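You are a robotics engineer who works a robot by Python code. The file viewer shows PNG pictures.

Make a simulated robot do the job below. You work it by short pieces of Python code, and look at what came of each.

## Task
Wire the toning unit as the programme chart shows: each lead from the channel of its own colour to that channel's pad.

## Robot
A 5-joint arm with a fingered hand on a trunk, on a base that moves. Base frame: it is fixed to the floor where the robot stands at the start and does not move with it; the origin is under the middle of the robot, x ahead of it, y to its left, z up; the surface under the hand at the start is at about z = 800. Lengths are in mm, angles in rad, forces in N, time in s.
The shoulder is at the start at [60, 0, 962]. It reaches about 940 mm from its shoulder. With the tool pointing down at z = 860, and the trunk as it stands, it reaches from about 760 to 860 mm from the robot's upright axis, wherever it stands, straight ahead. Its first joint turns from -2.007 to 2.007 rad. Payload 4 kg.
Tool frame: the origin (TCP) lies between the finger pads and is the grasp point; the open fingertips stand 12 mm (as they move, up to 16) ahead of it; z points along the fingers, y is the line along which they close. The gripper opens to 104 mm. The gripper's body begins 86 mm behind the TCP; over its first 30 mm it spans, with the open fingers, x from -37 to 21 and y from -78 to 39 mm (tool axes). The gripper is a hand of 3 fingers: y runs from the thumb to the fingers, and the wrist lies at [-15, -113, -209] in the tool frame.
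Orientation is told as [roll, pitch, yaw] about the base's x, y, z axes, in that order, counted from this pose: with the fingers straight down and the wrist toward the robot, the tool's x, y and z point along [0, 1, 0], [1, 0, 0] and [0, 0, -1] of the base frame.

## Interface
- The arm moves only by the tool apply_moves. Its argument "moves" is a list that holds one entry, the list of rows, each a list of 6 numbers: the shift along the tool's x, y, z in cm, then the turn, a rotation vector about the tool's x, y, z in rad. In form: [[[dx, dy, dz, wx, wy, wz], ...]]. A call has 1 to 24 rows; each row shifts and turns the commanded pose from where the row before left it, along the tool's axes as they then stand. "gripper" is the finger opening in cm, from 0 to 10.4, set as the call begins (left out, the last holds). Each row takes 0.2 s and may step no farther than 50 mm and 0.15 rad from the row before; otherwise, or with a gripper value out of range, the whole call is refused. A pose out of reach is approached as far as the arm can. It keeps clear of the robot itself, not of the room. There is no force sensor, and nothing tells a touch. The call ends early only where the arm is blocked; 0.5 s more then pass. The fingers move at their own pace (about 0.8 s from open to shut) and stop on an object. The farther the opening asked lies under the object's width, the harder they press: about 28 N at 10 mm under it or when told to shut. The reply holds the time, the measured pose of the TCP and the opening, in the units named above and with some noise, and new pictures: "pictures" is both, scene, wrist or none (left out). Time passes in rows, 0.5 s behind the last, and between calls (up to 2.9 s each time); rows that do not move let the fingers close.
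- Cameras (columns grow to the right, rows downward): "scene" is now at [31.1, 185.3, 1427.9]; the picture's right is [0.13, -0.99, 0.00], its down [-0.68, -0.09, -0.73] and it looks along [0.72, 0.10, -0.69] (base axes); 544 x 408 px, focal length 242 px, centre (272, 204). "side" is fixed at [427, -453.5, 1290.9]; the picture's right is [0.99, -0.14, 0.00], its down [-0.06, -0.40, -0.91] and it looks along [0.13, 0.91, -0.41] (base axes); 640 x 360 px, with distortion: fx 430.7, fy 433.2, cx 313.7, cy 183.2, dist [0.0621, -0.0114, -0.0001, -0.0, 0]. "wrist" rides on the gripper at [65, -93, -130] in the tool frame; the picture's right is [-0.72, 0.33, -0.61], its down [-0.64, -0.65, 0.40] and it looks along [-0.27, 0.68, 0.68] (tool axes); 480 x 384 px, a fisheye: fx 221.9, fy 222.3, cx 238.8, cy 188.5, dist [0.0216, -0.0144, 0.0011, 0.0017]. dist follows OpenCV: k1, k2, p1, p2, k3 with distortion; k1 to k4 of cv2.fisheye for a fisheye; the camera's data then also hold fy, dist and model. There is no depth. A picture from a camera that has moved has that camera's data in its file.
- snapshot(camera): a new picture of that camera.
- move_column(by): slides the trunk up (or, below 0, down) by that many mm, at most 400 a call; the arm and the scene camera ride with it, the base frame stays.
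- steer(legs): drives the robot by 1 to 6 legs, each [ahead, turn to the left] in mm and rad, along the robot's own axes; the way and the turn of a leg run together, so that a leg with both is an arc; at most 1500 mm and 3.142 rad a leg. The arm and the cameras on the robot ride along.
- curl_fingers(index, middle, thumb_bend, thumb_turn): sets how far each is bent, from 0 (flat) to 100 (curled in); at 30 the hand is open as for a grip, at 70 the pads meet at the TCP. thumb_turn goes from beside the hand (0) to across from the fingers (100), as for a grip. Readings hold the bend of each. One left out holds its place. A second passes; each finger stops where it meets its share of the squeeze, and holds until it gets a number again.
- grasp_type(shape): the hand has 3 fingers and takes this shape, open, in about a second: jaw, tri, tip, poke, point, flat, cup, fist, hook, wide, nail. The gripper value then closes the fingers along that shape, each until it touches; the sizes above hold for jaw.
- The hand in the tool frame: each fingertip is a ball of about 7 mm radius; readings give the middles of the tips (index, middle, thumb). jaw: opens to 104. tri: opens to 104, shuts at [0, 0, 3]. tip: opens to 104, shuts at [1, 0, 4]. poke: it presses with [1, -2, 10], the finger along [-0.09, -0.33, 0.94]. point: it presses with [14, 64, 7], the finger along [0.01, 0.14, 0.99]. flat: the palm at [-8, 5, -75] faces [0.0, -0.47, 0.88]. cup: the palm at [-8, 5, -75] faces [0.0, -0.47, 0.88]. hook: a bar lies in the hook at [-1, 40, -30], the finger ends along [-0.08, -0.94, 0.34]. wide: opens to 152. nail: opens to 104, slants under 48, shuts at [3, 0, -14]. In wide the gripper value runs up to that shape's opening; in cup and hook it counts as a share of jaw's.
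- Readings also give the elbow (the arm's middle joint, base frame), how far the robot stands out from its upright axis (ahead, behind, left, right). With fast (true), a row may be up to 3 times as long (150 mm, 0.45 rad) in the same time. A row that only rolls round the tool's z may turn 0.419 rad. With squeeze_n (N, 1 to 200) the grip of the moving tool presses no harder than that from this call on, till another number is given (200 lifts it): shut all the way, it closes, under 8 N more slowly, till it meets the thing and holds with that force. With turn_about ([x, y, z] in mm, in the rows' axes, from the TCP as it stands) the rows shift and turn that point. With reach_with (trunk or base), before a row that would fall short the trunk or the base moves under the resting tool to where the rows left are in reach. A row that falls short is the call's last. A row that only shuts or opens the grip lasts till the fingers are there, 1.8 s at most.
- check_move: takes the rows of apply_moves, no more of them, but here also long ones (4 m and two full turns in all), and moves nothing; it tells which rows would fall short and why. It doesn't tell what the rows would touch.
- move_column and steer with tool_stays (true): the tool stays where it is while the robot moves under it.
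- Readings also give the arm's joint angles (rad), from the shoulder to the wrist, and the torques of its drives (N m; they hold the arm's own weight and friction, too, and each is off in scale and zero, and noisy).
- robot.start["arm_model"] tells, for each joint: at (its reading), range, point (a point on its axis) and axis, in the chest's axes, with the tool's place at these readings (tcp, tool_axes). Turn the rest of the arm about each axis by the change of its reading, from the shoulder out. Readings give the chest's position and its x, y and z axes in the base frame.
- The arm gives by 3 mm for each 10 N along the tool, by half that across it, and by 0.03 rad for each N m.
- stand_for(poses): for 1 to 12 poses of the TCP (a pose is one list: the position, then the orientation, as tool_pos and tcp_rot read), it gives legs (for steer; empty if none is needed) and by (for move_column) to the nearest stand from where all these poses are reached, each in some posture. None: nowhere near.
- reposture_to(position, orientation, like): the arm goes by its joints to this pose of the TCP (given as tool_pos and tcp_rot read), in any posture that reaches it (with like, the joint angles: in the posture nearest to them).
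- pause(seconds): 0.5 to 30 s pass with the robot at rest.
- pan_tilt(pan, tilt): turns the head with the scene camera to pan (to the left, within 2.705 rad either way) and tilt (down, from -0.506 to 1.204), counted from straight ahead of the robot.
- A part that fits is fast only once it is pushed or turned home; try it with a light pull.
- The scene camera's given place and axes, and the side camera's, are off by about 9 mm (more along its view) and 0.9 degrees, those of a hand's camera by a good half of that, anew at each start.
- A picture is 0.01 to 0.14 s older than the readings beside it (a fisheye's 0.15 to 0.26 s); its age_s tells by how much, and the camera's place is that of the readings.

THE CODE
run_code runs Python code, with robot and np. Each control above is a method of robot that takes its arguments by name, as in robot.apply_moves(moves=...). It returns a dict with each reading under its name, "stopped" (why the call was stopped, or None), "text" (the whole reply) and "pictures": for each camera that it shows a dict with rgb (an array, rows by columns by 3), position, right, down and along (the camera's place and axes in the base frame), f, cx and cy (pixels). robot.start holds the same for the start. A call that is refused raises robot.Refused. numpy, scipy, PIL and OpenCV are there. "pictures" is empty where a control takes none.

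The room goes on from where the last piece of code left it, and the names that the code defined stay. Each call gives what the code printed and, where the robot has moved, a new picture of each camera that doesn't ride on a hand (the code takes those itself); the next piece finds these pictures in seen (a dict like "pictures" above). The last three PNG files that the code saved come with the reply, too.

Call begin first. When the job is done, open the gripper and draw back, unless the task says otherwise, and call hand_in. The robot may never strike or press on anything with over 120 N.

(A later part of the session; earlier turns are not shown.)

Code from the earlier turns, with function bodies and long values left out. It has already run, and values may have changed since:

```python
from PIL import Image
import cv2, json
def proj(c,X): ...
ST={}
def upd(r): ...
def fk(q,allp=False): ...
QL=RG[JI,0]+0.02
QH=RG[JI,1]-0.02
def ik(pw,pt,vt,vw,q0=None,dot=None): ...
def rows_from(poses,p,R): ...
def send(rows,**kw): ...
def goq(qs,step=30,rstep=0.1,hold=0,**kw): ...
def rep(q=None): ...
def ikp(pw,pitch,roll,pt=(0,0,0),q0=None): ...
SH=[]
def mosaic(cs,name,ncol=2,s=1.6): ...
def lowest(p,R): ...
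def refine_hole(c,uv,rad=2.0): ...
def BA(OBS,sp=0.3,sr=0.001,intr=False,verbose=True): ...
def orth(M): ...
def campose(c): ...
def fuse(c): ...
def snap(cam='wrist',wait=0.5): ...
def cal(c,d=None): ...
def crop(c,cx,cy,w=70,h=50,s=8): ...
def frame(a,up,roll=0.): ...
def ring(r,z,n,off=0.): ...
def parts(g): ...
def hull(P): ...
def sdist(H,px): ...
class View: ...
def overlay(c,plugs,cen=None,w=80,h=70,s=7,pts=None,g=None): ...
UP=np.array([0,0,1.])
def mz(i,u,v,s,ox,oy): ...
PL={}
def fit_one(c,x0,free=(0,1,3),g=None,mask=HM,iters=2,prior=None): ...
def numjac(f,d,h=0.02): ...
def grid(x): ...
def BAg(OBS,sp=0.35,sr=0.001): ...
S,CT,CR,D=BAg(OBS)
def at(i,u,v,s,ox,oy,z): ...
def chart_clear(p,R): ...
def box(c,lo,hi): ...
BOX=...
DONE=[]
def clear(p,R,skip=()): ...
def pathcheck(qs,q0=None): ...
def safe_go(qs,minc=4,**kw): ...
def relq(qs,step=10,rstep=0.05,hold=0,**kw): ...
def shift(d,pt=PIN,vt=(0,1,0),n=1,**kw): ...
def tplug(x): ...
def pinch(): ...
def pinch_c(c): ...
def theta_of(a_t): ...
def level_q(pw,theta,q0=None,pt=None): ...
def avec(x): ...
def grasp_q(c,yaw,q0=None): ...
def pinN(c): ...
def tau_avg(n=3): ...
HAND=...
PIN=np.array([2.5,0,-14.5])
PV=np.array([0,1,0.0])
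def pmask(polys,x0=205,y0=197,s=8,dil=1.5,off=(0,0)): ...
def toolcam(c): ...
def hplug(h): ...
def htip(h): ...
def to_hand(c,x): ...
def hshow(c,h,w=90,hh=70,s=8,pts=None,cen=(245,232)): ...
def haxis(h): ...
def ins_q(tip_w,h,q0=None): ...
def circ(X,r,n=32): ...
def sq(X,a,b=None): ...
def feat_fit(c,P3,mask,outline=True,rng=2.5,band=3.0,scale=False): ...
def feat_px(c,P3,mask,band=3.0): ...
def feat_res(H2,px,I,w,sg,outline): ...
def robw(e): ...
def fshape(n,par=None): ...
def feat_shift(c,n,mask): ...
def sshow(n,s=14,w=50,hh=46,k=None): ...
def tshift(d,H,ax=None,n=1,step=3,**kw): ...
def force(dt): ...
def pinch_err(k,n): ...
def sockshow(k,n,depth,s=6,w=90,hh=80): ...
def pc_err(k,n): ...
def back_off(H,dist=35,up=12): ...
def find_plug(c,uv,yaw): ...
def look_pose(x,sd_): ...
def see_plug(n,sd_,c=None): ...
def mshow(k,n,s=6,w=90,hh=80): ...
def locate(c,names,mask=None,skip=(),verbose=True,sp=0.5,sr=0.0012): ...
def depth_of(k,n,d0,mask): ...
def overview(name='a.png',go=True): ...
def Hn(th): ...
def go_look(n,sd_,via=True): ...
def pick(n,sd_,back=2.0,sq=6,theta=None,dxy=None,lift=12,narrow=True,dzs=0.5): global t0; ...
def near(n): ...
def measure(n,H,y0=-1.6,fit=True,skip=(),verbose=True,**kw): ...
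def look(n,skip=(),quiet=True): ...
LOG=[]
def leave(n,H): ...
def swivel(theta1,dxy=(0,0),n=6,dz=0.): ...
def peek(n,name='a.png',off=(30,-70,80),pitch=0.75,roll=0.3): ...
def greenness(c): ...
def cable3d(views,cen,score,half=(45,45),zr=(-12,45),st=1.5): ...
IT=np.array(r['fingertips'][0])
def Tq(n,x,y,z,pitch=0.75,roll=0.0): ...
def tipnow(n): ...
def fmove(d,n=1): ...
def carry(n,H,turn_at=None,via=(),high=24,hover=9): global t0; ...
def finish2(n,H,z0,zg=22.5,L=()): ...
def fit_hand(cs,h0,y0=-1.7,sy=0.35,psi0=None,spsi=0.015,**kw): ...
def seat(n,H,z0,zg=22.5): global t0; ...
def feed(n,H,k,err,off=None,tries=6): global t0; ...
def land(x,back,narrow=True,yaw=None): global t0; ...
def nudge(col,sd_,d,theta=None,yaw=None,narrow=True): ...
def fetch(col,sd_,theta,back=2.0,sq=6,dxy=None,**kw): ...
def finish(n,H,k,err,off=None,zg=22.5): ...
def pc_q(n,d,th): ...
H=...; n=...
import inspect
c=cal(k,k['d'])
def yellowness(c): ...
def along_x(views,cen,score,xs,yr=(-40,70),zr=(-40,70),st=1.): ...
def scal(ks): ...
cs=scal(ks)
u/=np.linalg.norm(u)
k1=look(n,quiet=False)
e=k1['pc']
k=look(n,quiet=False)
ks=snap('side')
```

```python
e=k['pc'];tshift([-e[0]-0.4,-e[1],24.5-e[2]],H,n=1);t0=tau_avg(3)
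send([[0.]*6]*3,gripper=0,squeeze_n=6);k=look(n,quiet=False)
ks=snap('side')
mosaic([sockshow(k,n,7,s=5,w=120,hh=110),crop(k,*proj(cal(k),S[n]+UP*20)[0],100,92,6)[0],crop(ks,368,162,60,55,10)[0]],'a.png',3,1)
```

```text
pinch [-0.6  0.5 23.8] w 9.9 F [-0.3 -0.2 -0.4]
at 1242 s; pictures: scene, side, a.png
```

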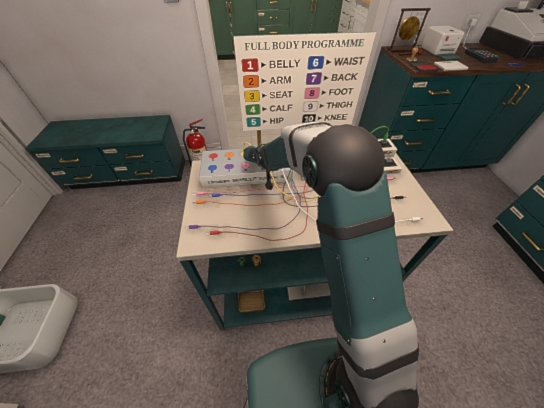

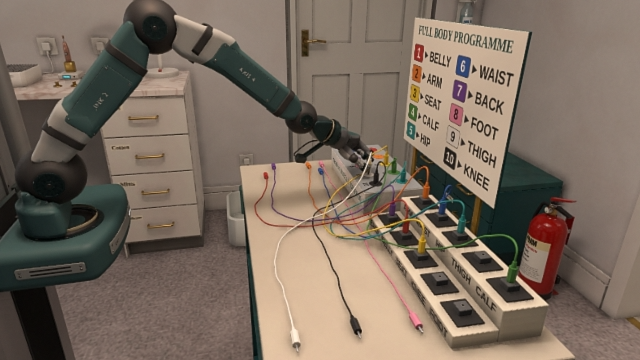

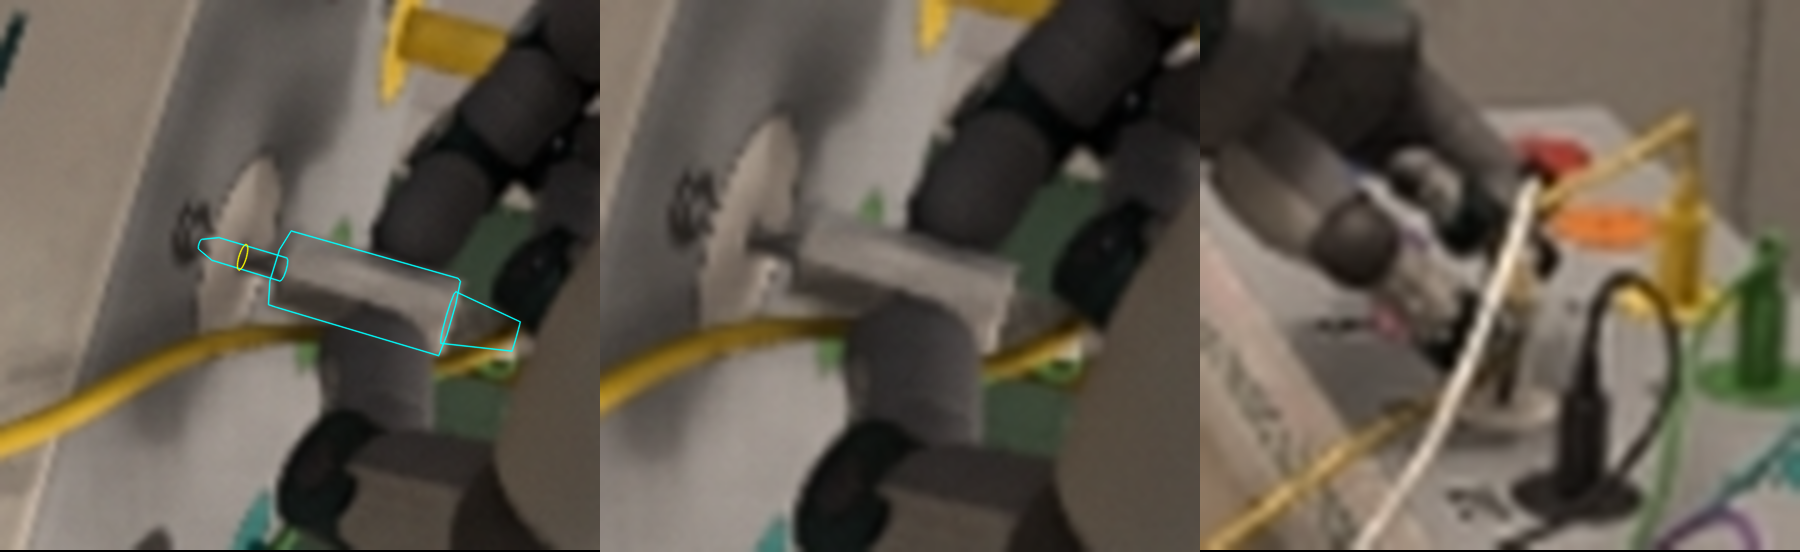

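```python
def push(n,H,zmin=10.5):
    global t0
    send([[0.]*6]*3,gripper=0,squeeze_n=25);k=look(n);za=k['pc'][2];LOG.append(f"w{ST['r']['width']}")
    for j,dz in enumerate((7,5,4,3,3,3,3)):
        tshift([0.1*k['F'][0],0.1*k['F'][1],-dz],H,step=2.5);k=look(n)
        if (za-k['pc'][2]>7 and k['F'][2]>16) or k['F'][2]>23 or k['pc'][2]<zmin: break
    print(*LOG);return k
LOG.clear();k=push(n,H)
mosaic([sockshow(k,n,13.6,s=5,w=120,hh=110),crop(k,*proj(cal(k),S[n]+UP*15)[0],100,92,6)[0]],'a.png',3,1)
```

```text
23.5/-1 w7.6 22.1/9 19.8/15 14.1/13 13.9/17
at 1249 s; pictures: scene, side, a.png
```

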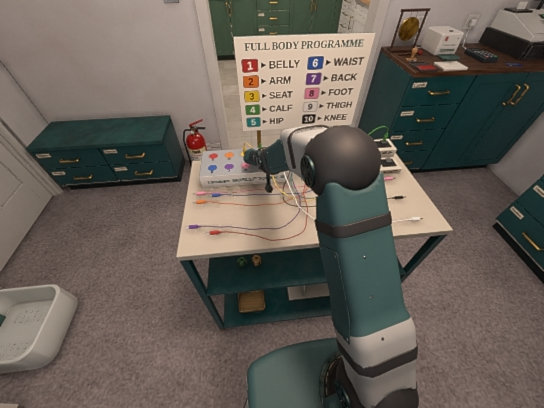

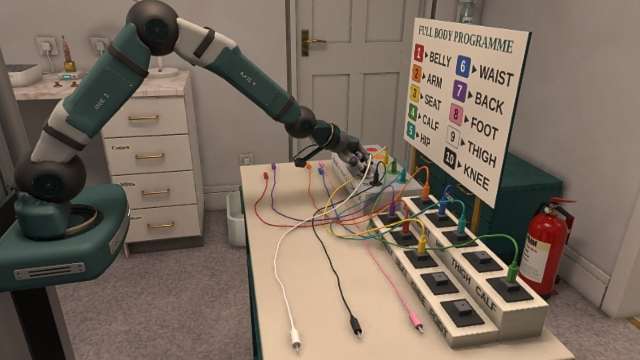

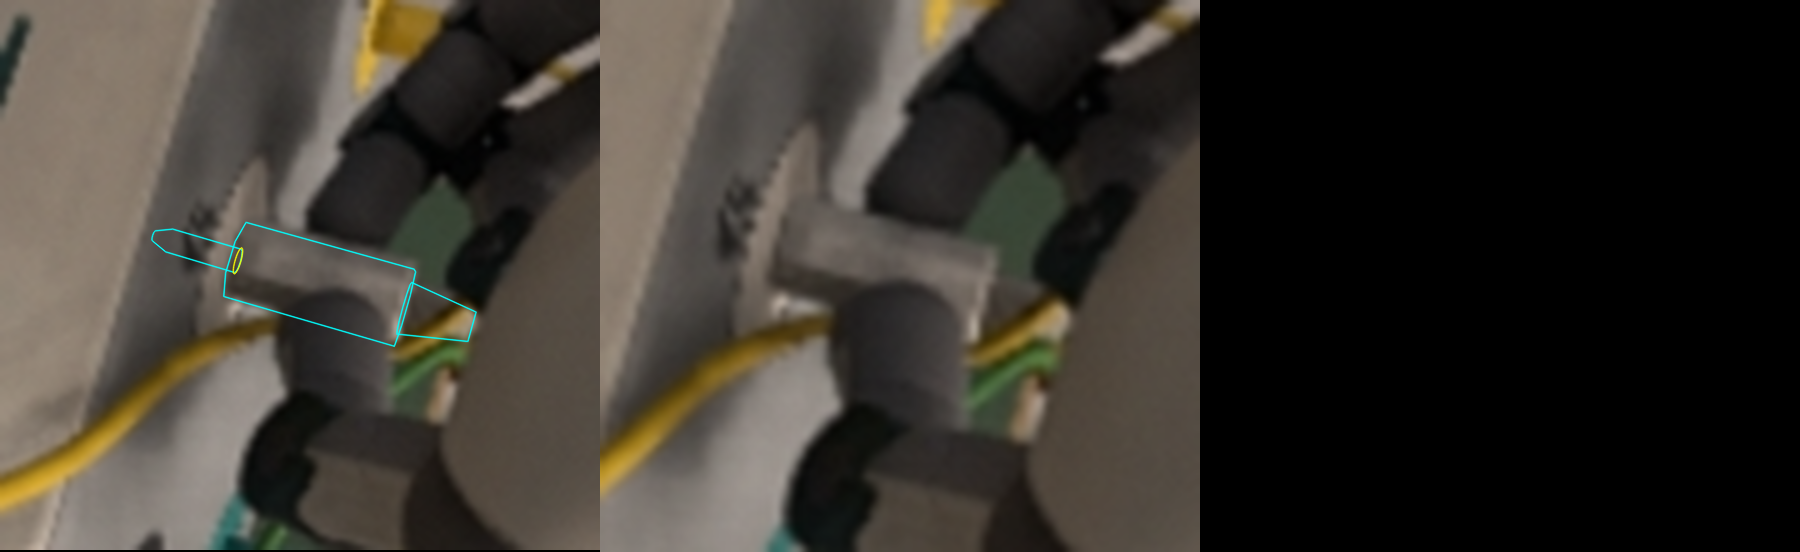

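```python
def release(n,H,k):
    LOG.clear();tshift([0,0,k['F'][2]*0.6],H,n=2);k=look(n)
    for i in range(6):
        if k['F'][2]<-2.0: break
        tshift([0.1*k['F'][0],0.1*k['F'][1],min(5,max(1.5,(k['F'][2]+3)*0.6))],H);k=look(n)
    tshift([0,0,-2],H)
    send([[0.]*6]*3,gripper=2.2,squeeze_n=6);k=look(n);L=[sockshow(k,n,13.6)];print(*LOG);DONE.append(n)
    back_off(H,6,16);back_off(H,26,12);k=look(n);L.append(sockshow(k,n,13.6))
    p=ST['p']+ST['R']@PIN;tshift([-60,0,max(50,950-p[2])],H,n=4,step=20)
    k=snap();L.append(cv2.resize(k['rgb'],(600,480)))
    mosaic(L,'c.png',4,1);return k
k=release(n,H,k)
```

```text
14.8/1 15.6/-5 16.8/2
at 1258 s; pictures: scene, side
```

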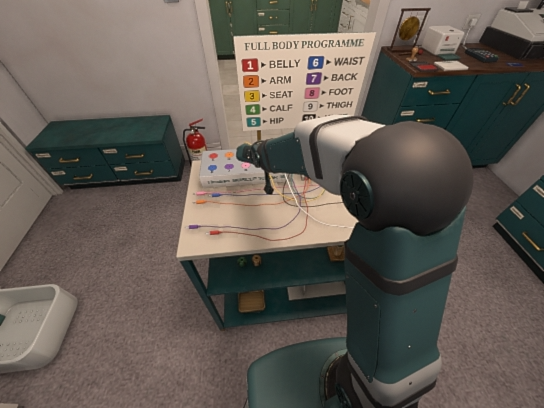

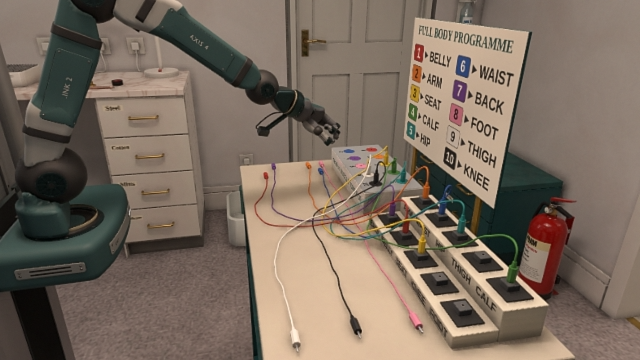

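View c.png

```text
The path c.png is not an absolute path, it should start with `/`. Maybe you meant /c.png?
```

```python
im=Image.open('c.png');im.save('b.png')
print({kk:v['x'].round(2) for kk,v in PL.items() if kk[1]=='L' and kk[0] not in DONE})
```

```text
{('pink', 'L'): array([620.08, 777.08, 806.7 ,   1.62,   0.  ,   0.  ]), ('orange', 'L'): array([579.49, 771.8 , 806.7 ,   1.69,   0.  ,   0.  ]), ('purple', 'L'): array([470.87, 770.55, 806.7 ,   1.48,   0.  ,   0.  ]), ('blue', 'L'): array([609.06, 721.23, 806.7 ,   1.61,   0.  ,   0.  ]), ('red', 'L'): array([452.96, 712.1 , 806.7 ,   1.63,   0.  ,   0.  ])}
at 1258 s; pictures: none, as the robot has not moved
```

```python
im=Image.open('c.png');print(im.size);im.crop((0,0,1800,480)).save('b.png')
im=go_look('orange','L');k=SH[-1]
ims=[im]+[see_plug(c_,'L',k) for c_ in('pink','blue')]
mosaic(ims+[cv2.resize(k['rgb'],(660,528))],'a.png',2,1)
```

```text
(2400, 480)
orange L plug [579.156 771.647 806.7     1.691] moved [-0.33 -0.15  0.  ] [ 4.4 10.3]
pink L plug [620.745 776.988 806.7     1.613] moved [ 0.66 -0.09 -0.  ] [ 4.8 10. ]
blue L plug [608.348 721.554 806.7     1.631] moved [-0.71  0.32  0.02] [1.1 1.6]
at 1263 s; pictures: scene, side, b.png, a.png
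```

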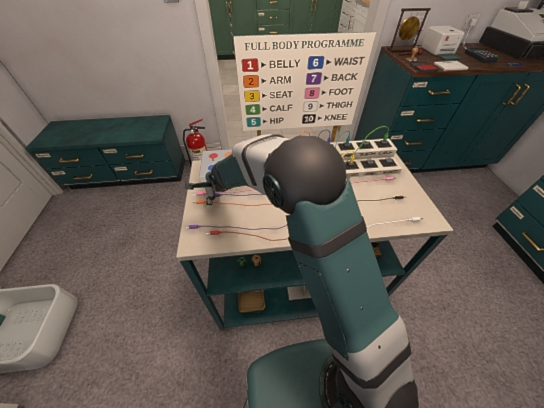

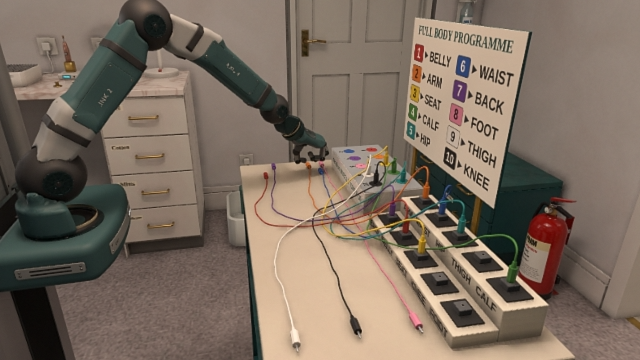

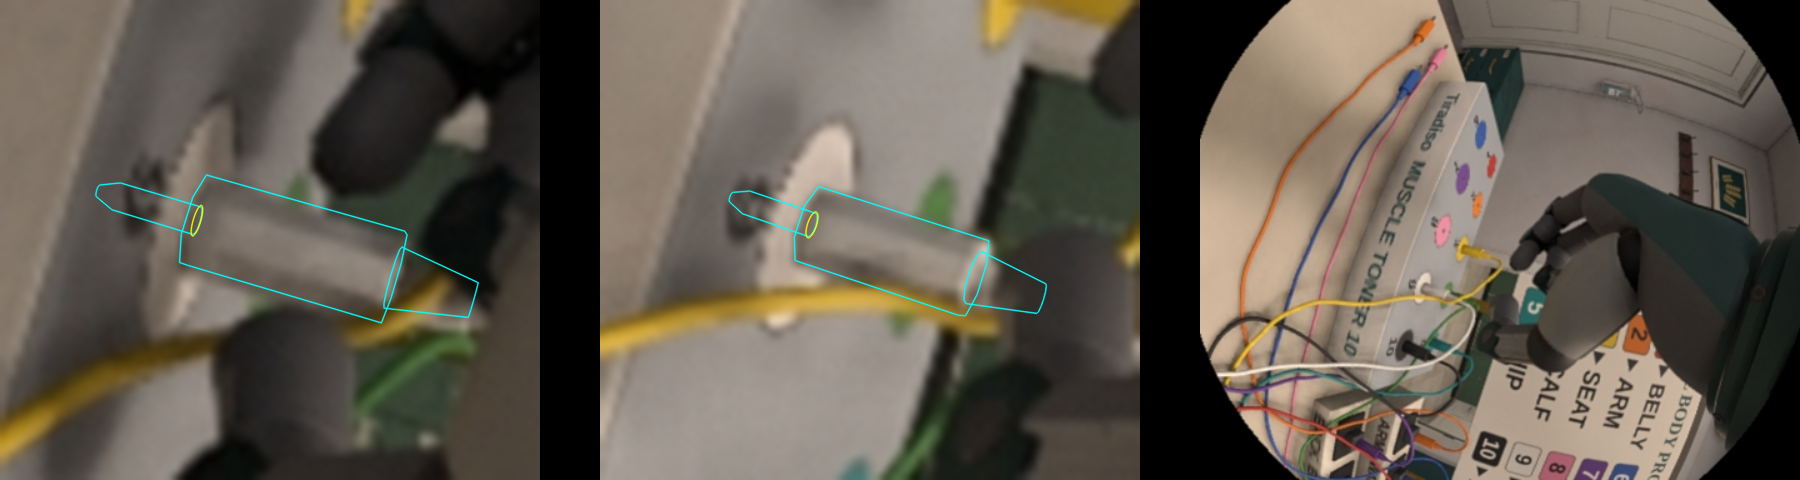

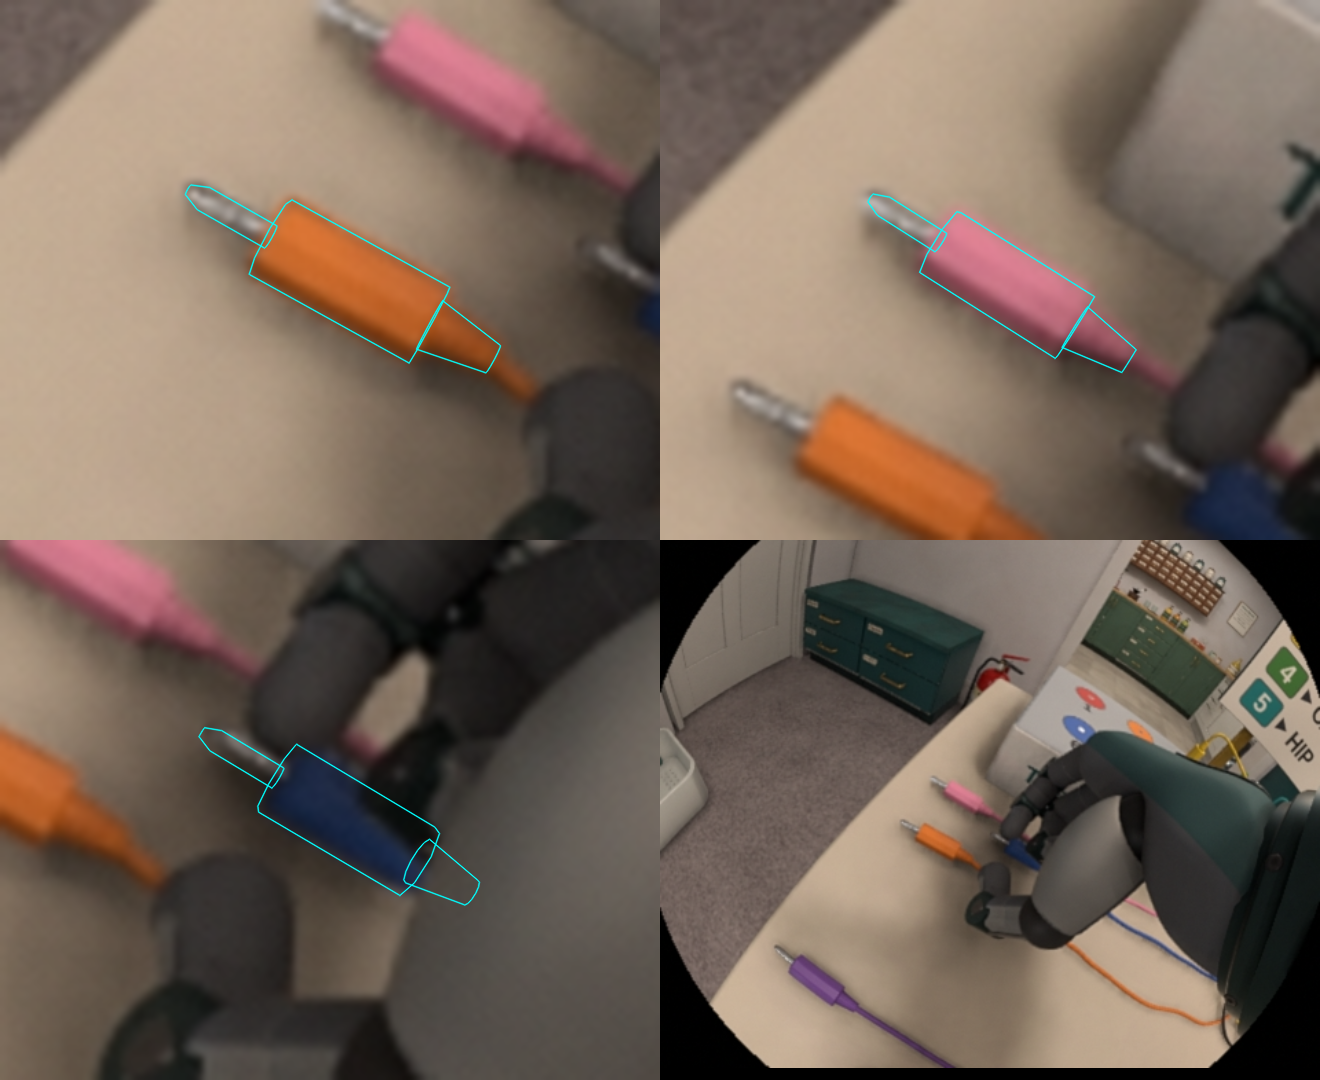

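```python
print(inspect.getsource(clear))
for nm,y,yaw in(('pink',777,1.61),('blue',721,1.62)):
    for x in (620,610,600,590,580):
        q,e,a=grasp_q([x,y-3,808.5],yaw);q2=level_q([x,y-3,808.5],46,q)[0]
        print(nm,x,round(theta_of(a)),np.round(clear(*fk(q)),1),np.round(clear(*fk(q2)),1),(fk(q2)[1]@PV).round(2))
print(IT)
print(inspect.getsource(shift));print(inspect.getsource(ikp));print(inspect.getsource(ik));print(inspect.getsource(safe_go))
```

```text
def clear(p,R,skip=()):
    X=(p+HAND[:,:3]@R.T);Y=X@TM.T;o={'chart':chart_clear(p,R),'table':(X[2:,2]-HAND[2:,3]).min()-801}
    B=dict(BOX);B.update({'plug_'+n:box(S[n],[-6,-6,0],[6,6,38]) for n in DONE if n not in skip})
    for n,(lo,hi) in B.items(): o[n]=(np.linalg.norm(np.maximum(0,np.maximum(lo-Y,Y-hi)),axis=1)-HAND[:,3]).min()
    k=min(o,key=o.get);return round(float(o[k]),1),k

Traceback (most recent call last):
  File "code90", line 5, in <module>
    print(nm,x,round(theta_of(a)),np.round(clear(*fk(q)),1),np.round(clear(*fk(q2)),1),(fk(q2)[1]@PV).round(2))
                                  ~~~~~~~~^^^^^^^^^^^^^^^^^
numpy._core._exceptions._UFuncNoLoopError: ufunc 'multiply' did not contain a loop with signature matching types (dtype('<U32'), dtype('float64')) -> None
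at 1263 s; pictures: none, as the robot has not moved
```

```python
for nm,y,yaw in(('pink',777,1.61),('blue',721,1.62)):
    for x in (620,610,600,590,580):
        q,e,a=grasp_q([x,y-3,808.5],yaw);q2=level_q([x,y-3,808.5],46,q)[0]
        print(nm,x,round(theta_of(a)),clear(*fk(q)),clear(*fk(q2)),(fk(q2)[1]@PV).round(2))
print(IT,HAND.round(0),BOX)
```

```text
pink 620 66 (-12.0, 'unit') (-9.0, 'unit') [ 0.98 -0.21 -0.  ]
pink 610 65 (-9.0, 'unit') (-8.5, 'unit') [ 0.98 -0.2  -0.  ]
pink 600 65 (-8.4, 'unit') (-2.8, 'unit') [ 0.98 -0.19 -0.  ]
pink 590 64 (1.6, 'unit') (0.1, 'table') [ 0.98 -0.18 -0.  ]
pink 580 64 (4.7, 'table') (0.1, 'table') [ 0.98 -0.18 -0.  ]
blue 620 70 (-10.7, 'unit') (-8.5, 'unit') [ 0.96 -0.28 -0.  ]
blue 610 70 (-8.5, 'unit') (-6.8, 'unit') [ 0.96 -0.27 -0.  ]
blue 600 70 (-5.0, 'unit') (0.1, 'table') [ 0.96 -0.26 -0.  ]
blue 590 69 (4.7, 'table') (0.1, 'table') [ 0.97 -0.26 -0.  ]
blue 580 69 (4.7, 'table') (0.1, 'table') [ 0.97 -0.25 -0.  ]
[12.9 63.2  0.6] [[   2.   18.  -14.    7.]
 [   2.  -18.  -15.    8.]
 [   4.   33.  -19.    8.]
 [   6.   50.  -42.    8.]
 [   7.   42.  -60.    9.]
 [   8.   33.  -78.   12.]
 [ -12.   27.  -30.    8.]
 [  -9.   -2.  -37.    8.]
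 [  -8.   -5.  -56.    8.]
 [ -13.   33.  -52.    9.]
 [ -15.   33.  -78.   12.]
 [   2.  -40.  -22.    9.]
 [   0.  -42.  -52.   13.]
 [   0.  -28.  -85.   17.]
 [  -3.    0. -105.   26.]
 [ -10.  -40. -112.   28.]
 [ -15.  -52. -130.   40.]
 [ -15.  -80. -165.   48.]
 [ -15. -113. -209.   48.]
 [  72. -101. -137.   22.]] {'unit': (array([697.417, 404.496, 791.517]), array([846.417, 730.496, 861.517])), 'rackF': (array([698.09 , -26.988, 792.329]), array([775.09 , 363.012, 832.329])), 'rackB': (array([773.187, -26.956, 797.347]), array([850.187, 363.044, 867.347])), 'bARM': (array([800.122, 309.962, 865.347]), array([820.122, 329.962, 877.347])), 'bWAIST': (array([800.154, 234.003, 865.347]), array([820.154, 254.003, 877.347])), 'bHIP': (array([800.187, 158.044, 865.347]), array([820.187, 178.044, 877.347])), 'bTHIGH': (array([800.219,  82.085, 865.347]), array([820.219, 102.085, 877.347])), 'bCALF': (array([800.252,   6.126, 865.347]), array([820.252,  26.126, 877.347])), 'bBACK': (array([725.025, 309.93 , 830.329]), array([745.025, 329.93 , 842.329])), 'bBELLY': (array([725.058, 233.971, 830.329]), array([745.058, 253.971, 842.329])), 'bSEAT': (array([725.09 , 158.012, 830.329]), array([745.09 , 178.012, 842.329])), 'bKNEE': (array([725.123,  82.053, 830.329]), array([745.123, 102.053, 842.329])), 'bFOOT': (array([725.155,   6.094, 830.329]), array([745.155,  26.094, 842.329]))}
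at 1263 s; pictures: none, as the robot has not moved
```

```python
L=nudge('orange','L',(-48,-2))
im=go_look('orange','L');k=SH[-1]
ims=[im]+[see_plug(c_,'L',k) for c_ in('pink',)]
mosaic(L,'b.png',3,1)
mosaic(ims+[cv2.resize(k['rgb'],(660,528))],'a.png',3,0.9)
for pitch in(0.3,0.4,0.5,0.6):
    for P in([636,777,809.5],[590,777,809.5],[634,721,809.5],[580,721,809.5]):
        q,e=ikp(np.array(P,float),pitch,0,pt=IT);print(pitch,P,q.round(2),round(e,2),fk(q)[1][:,2].round(2))
print(QL,QH)
```

```text
land 69.0 [ -0.9  -1.1 813.4] [  0.5   0.7 808.2] 0.1
swivel 69.0 -> 68.98153000241359
orange L plug [532.385 768.79  806.7     1.768] moved [0.95 0.05 0.04] [ 4.2 10.7]
pink L plug [618.642 776.411 806.7     1.638] moved [-2.1  -0.58  0.03] [ 5.3 12.5]
0.3 [636, 777, 809.5] [-0.46  0.82  1.14  0.88  0.  ] 0.0 [-0.29 -0.17 -0.94]
0.3 [590, 777, 809.5] [-0.49  0.7   1.36  0.79  0.  ] 0.0 [-0.29 -0.18 -0.94]
0.3 [634, 721, 809.5] [-0.39  0.72  1.31  0.8   0.  ] 0.0 [-0.3  -0.15 -0.94]
0.3 [580, 721, 809.5] [-0.42  0.59  1.55  0.71  0.  ] 0.0 [-0.3  -0.16 -0.94]
0.4 [636, 777, 809.5] [-0.46  0.75  1.29  0.69  0.  ] 0.0 [-0.21 -0.12 -0.97]
0.4 [590, 777, 809.5] [-0.49  0.64  1.49  0.61  0.  ] 0.0 [-0.21 -0.13 -0.97]
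0.4 [634, 721, 809.5] [-0.39  0.66  1.45  0.63  0.  ] 0.0 [-0.22 -0.11 -0.97]
0.4 [580, 721, 809.5] [-0.42  0.54  1.66  0.54  0.  ] 0.0 [-0.21 -0.12 -0.97]
0.5 [636, 777, 809.5] [-0.46  0.7   1.43  0.51  0.  ] 0.0 [-0.13 -0.07 -0.99]
0.5 [590, 777, 809.5] [-0.49  0.6   1.61  0.44  0.  ] 0.0 [-0.12 -0.08 -0.99]
0.5 [634, 721, 809.5] [-0.39  0.62  1.57  0.45  0.  ] 0.0 [-0.13 -0.07 -0.99]
0.5 [580, 721, 809.5] [-0.42  0.5   1.77  0.37  0.  ] 0.0 [-0.13 -0.07 -0.99]
0.6 [636, 777, 809.5] [-0.46  0.66  1.55  0.33  0.  ] 0.0 [-0.04 -0.02 -1.  ]
0.6 [590, 777, 809.5] [-0.49  0.57  1.72  0.26  0.  ] 0.0 [-0.04 -0.02 -1.  ]
0.6 [634, 721, 809.5] [-0.39  0.58  1.68  0.27  0.  ] 0.0 [-0.04 -0.02 -1.  ]
0.6 [580, 721, 809.5] [-0.42  0.47  1.87  0.2   0.  ] 0.0 [-0.04 -0.02 -1.  ]
[-1.935 -0.294  0.055 -1.987 -2.982] [1.935 2.685 2.546 1.987 2.982]
at 1280 s; pictures: scene, side, b.png, a.png
```

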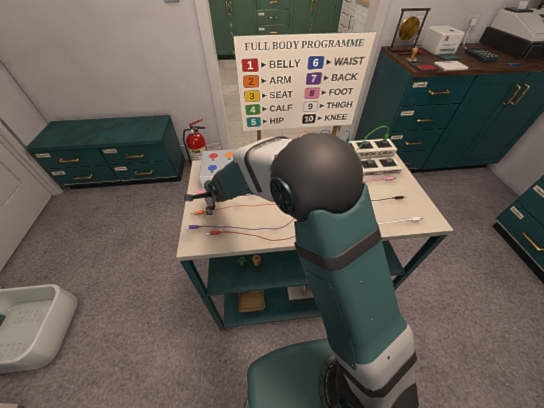

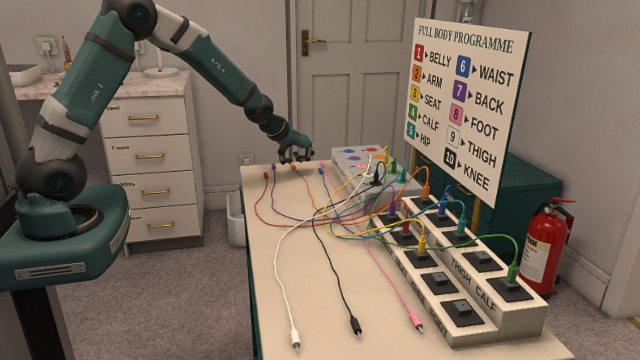

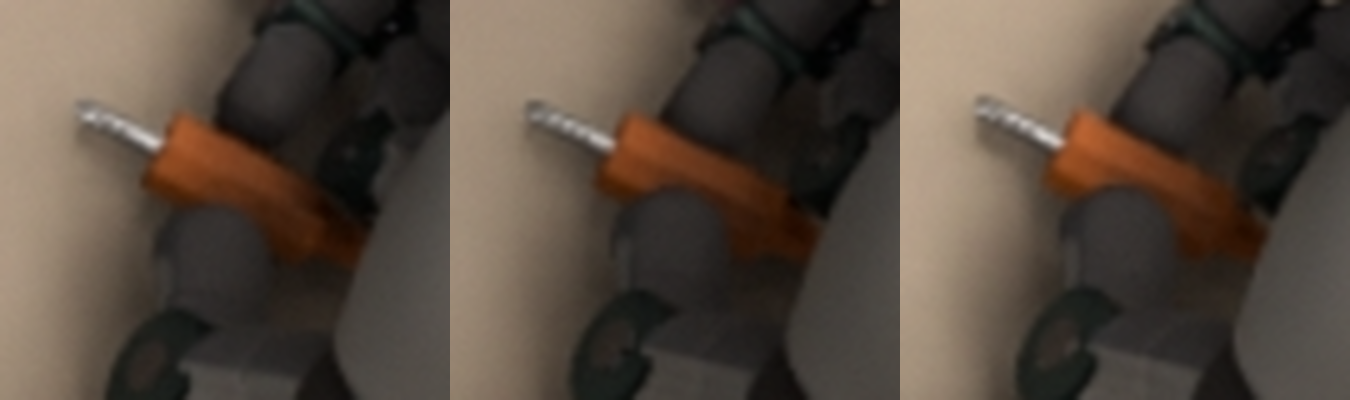

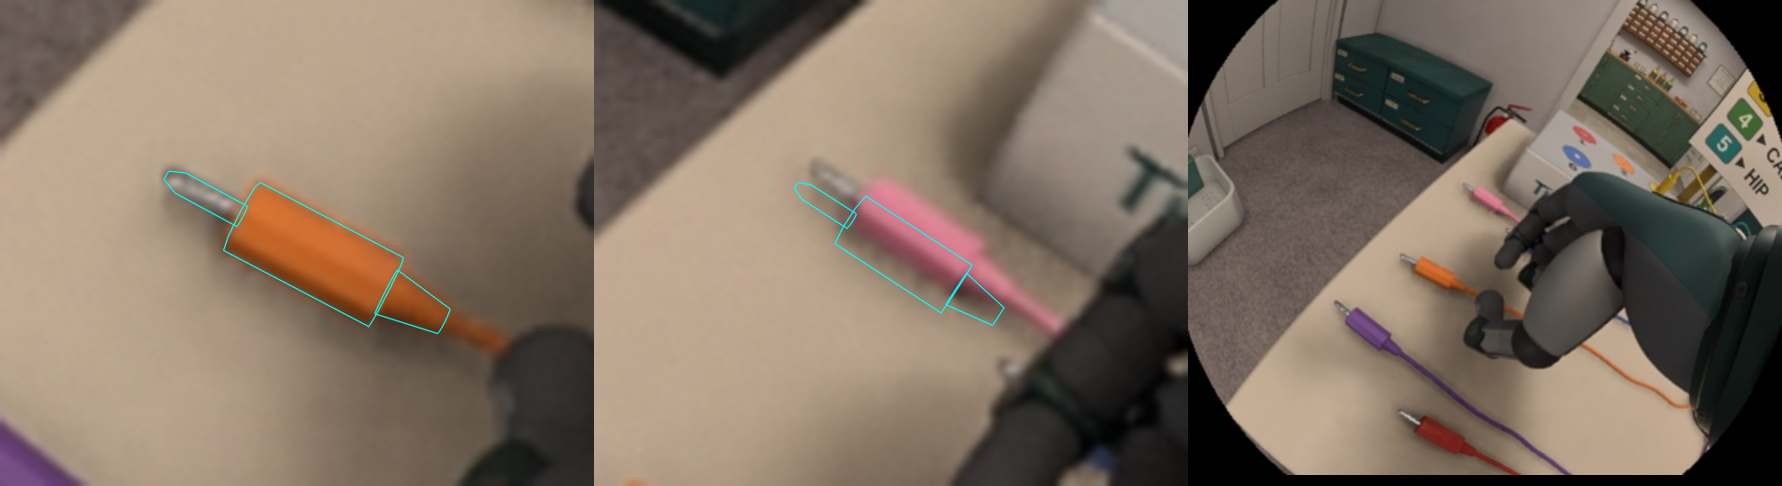

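```python
shift([0,0,70],n=3,step=15)
upd(robot.grasp_type(shape='point'))
def Pq(P,pitch=0.5,roll=0.0):
    q,e=ikp(np.array(P,float),pitch,roll,pt=IT);assert e<0.5;return q
goq([Pq([610,760,920]),Pq([610,775,860])],step=15,rstep=0.08)
k=snap();print(ST['tips'].round(1),(k['p']+k['R']@IT).round(1))
PL['pink','L']['x'][0]=625
ims=[see_plug(c_,'L',k) for c_ in('pink','blue')]
mosaic(ims+[cv2.resize(k['rgb'],(660,528))],'a.png',3,0.9)
```

```text
[[ 12.7  61.8   0.2]
 [ -9.3  -8.4 -58.3]
 [ 19.5  30.2 -26.9]] [609.4 776.3 859.3]
pink L plug [624.494 779.019 806.7     1.578] moved [-0.51  2.61 -0.06] [ 4.4 15.9]
blue L plug [610.423 719.417 806.7     1.605] moved [ 2.07 -2.14 -0.03] [ 6.3 11.9]
at 1286 s; pictures: scene, side, a.png
```

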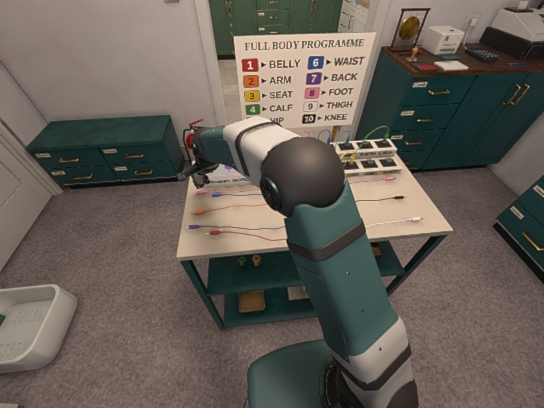

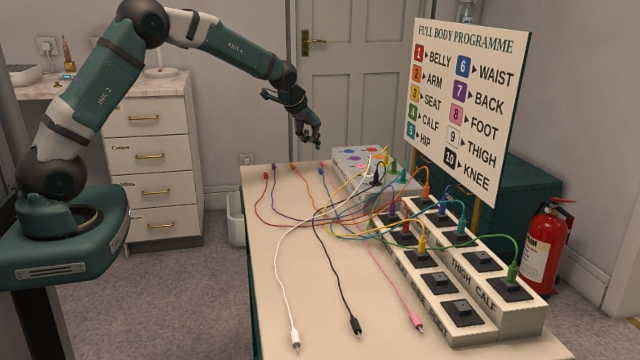

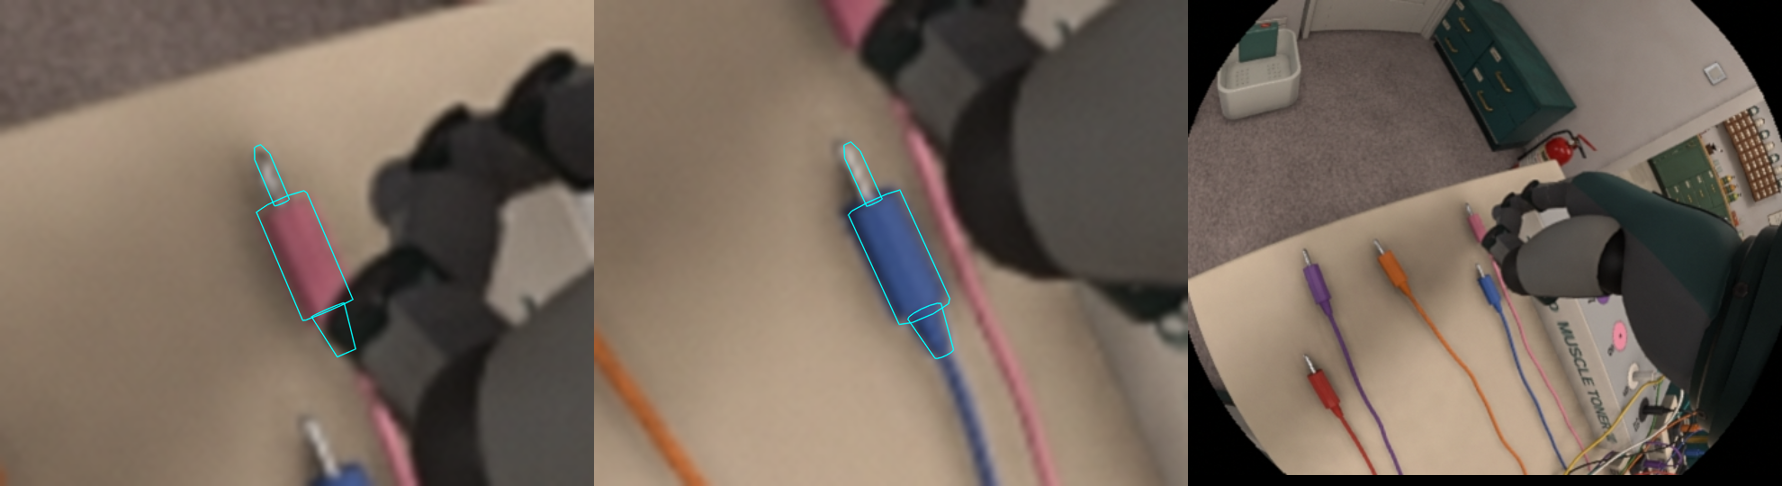

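```python
def tipW(k): return k['p']+k['R']@IT
def fsh(d,n=1,step=5): return shift(d,pt=IT,vt=(0,0,1),n=n,step=step)
goq([Pq([625,716,860]),Pq([630,716,825])],step=10);k=snap();t0=tau_avg(2);print(tipW(k).round(1))
fsh(np.array([631,716,812.3])-tipW(k),n=2);k1=snap();print(tipW(k1).round(1),force(k1['tau']-t0).round(1))
fsh(np.array([608,716,811.8])-tipW(k1),n=4,step=4);k2=snap();print(tipW(k2).round(1),force(k2['tau']-t0).round(1))
mosaic([crop(c_,*proj(cal(c_),tipW(c_))[0],140,140,4)[0] for c_ in(k,k1,k2)],'a.png',3,1)
```

```text
[629.2 716.3 825.5]
[629.9 717.4 813.1] [ 0.4  0.3 -1. ]
[608.6 713.8 810.7] [-0.6  0.3  1.5]
at 1294 s; pictures: scene, side, a.png
```

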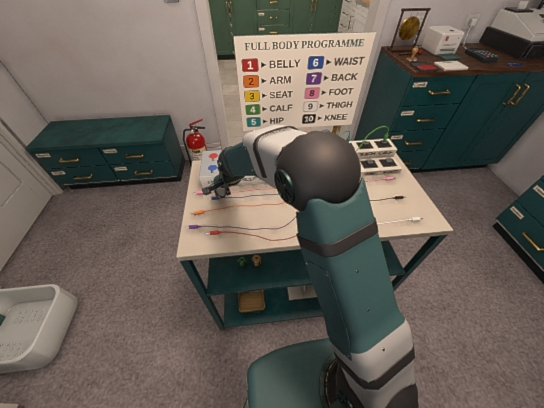

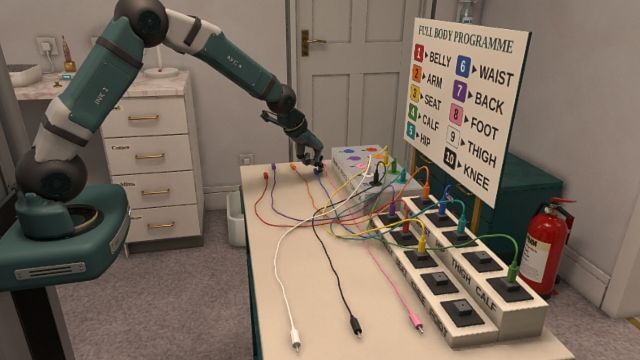

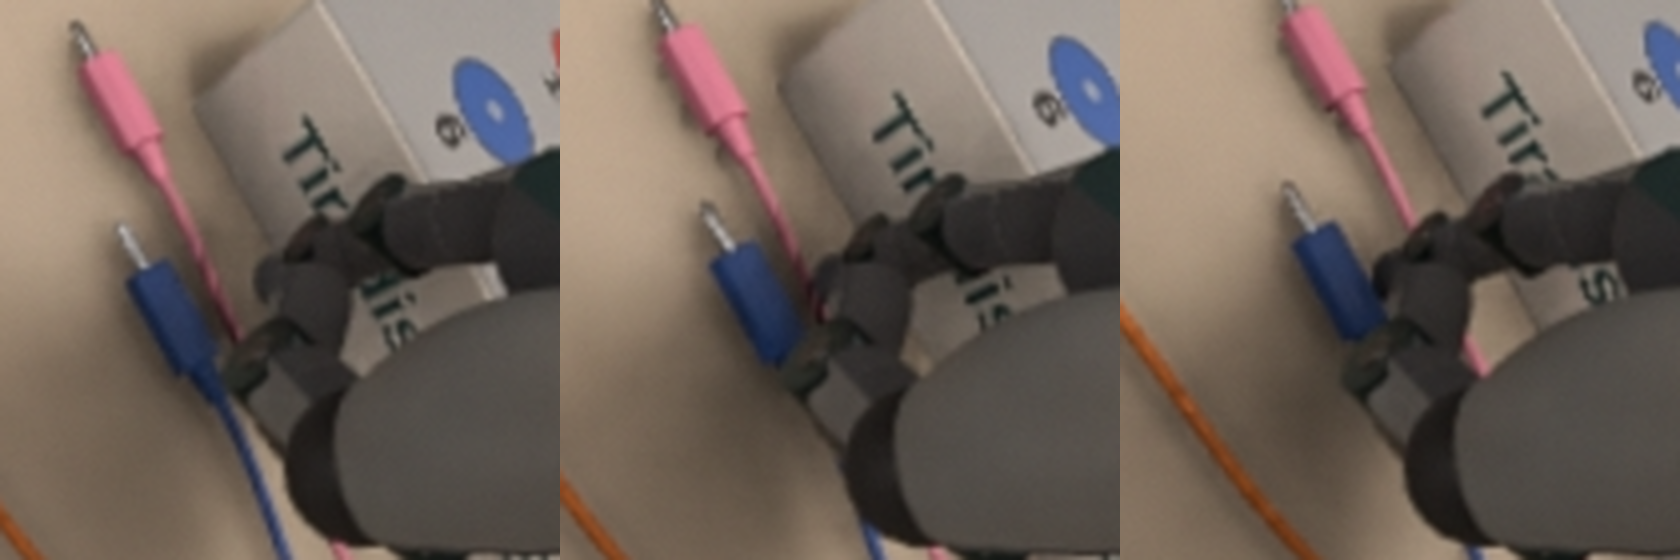

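```python
fsh(np.array([584,714.5,811.3])-tipW(k2),n=5,step=4);k3=snap();print(tipW(k3).round(1),force(k3['tau']-t0).round(1))
fsh([4,0,3]);fsh([8,0,22],n=2,step=8)
goq([Pq([615,765,845]),Pq([637,779,830])],step=10);k=snap();t0=tau_avg(2);print(tipW(k).round(1))
fsh(np.array([639,779,820])-tipW(k),n=1);k=snap();print(tipW(k).round(1),force(k['tau']-t0).round(1))
fsh(np.array([639,778,811.5])-tipW(k),n=2);k1=snap();print(tipW(k1).round(1),force(k1['tau']-t0).round(1))
mosaic([crop(c_,*proj(cal(c_),tipW(c_))[0],140,140,4)[0] for c_ in(k3,k,k1)],'a.png',3,1)
```

```text
[584.8 715.6 811.8] [-1.4 -0.   2.5]
[635.7 780.8 830.7]
[639.7 779.  820.4] [-0.5  0.3 -0.5]
[638.5 778.2 810.6] [-0.1  0.7 -0.3]
at 1305 s; pictures: scene, side, a.png
```

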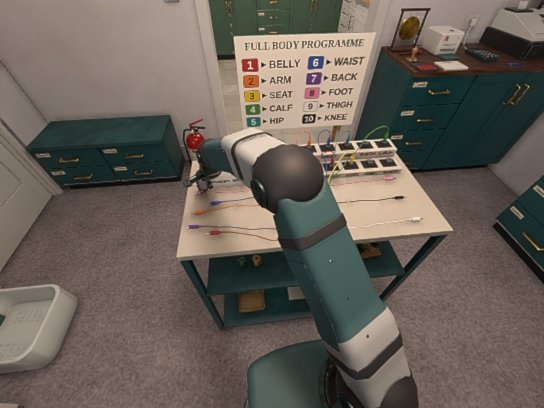

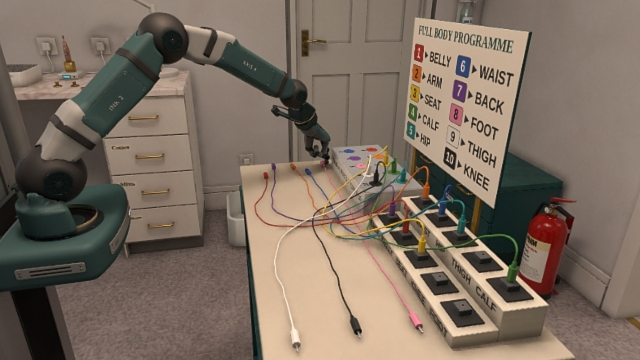

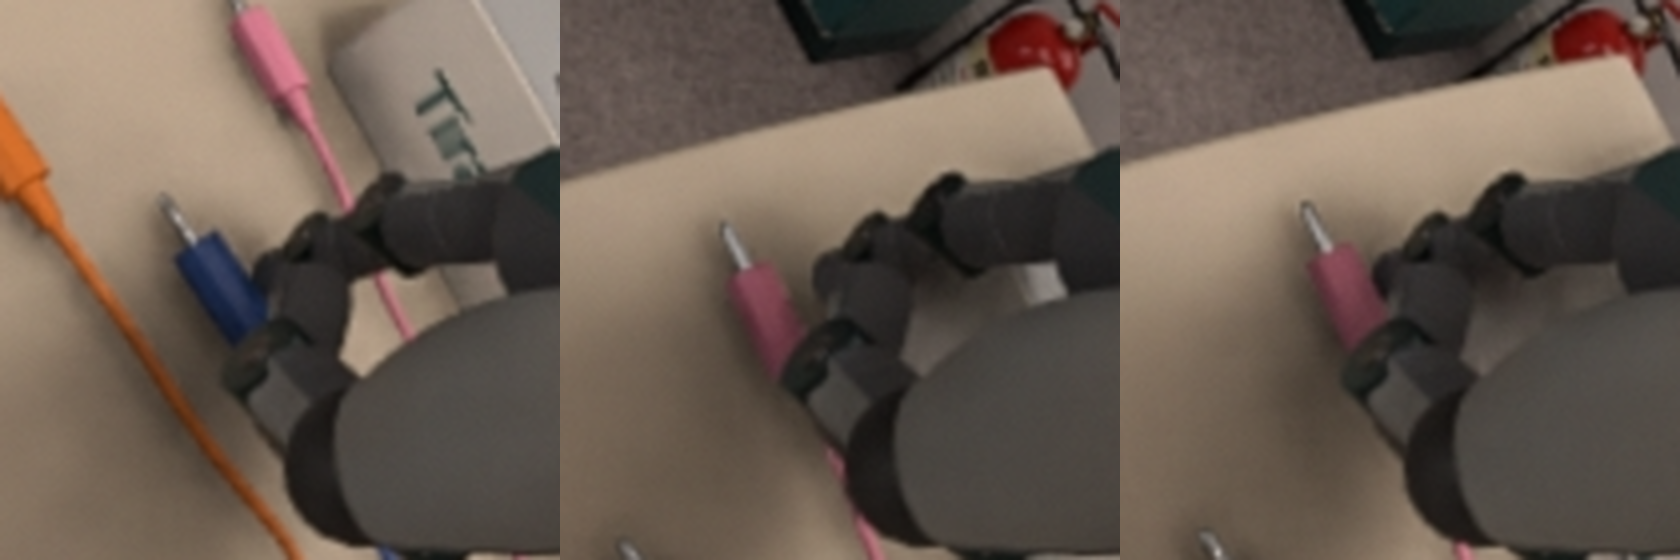

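```python
fsh(np.array([620,773,811])-tipW(k1),n=4,step=4);k2=snap();print(tipW(k2).round(1),force(k2['tau']-t0).round(1))
fsh(np.array([597,771.5,811])-tipW(k2),n=5,step=4);k3=snap();print(tipW(k3).round(1),force(k3['tau']-t0).round(1))
fsh([4,0,3]);fsh([8,0,35],n=2,step=8);k=snap()
PL['pink','L']['x'][[0,1,3]]=584,775,1.75;PL['blue','L']['x'][[0,1,3]]=572,718,1.72
ims=[see_plug(c_,'L',k) for c_ in('pink','blue','orange')]
mosaic(ims,'b.png',3,0.9)
mosaic([crop(c_,*proj(cal(c_),tipW(c_))[0],140,140,4)[0] for c_ in(k2,k3,k)],'a.png',3,1)
```

```text
[620.2 771.7 811.8] [-0.3  0.1  0.7]
[597.1 773.  811.5] [-0.9 -0.6  2.5]
pink L plug [584.991 772.218 806.7     1.831] moved [ 0.99 -2.78  0.08] [3.5 7.5]
blue L plug [572.524 719.669 806.7     1.762] moved [0.52 1.67 0.04] [ 4.2 14.8]
orange L plug [531.767 768.703 806.7     1.762] moved [-0.62 -0.09 -0.01] [ 3.3 10.1]
at 1313 s; pictures: scene, side, b.png, a.png
```

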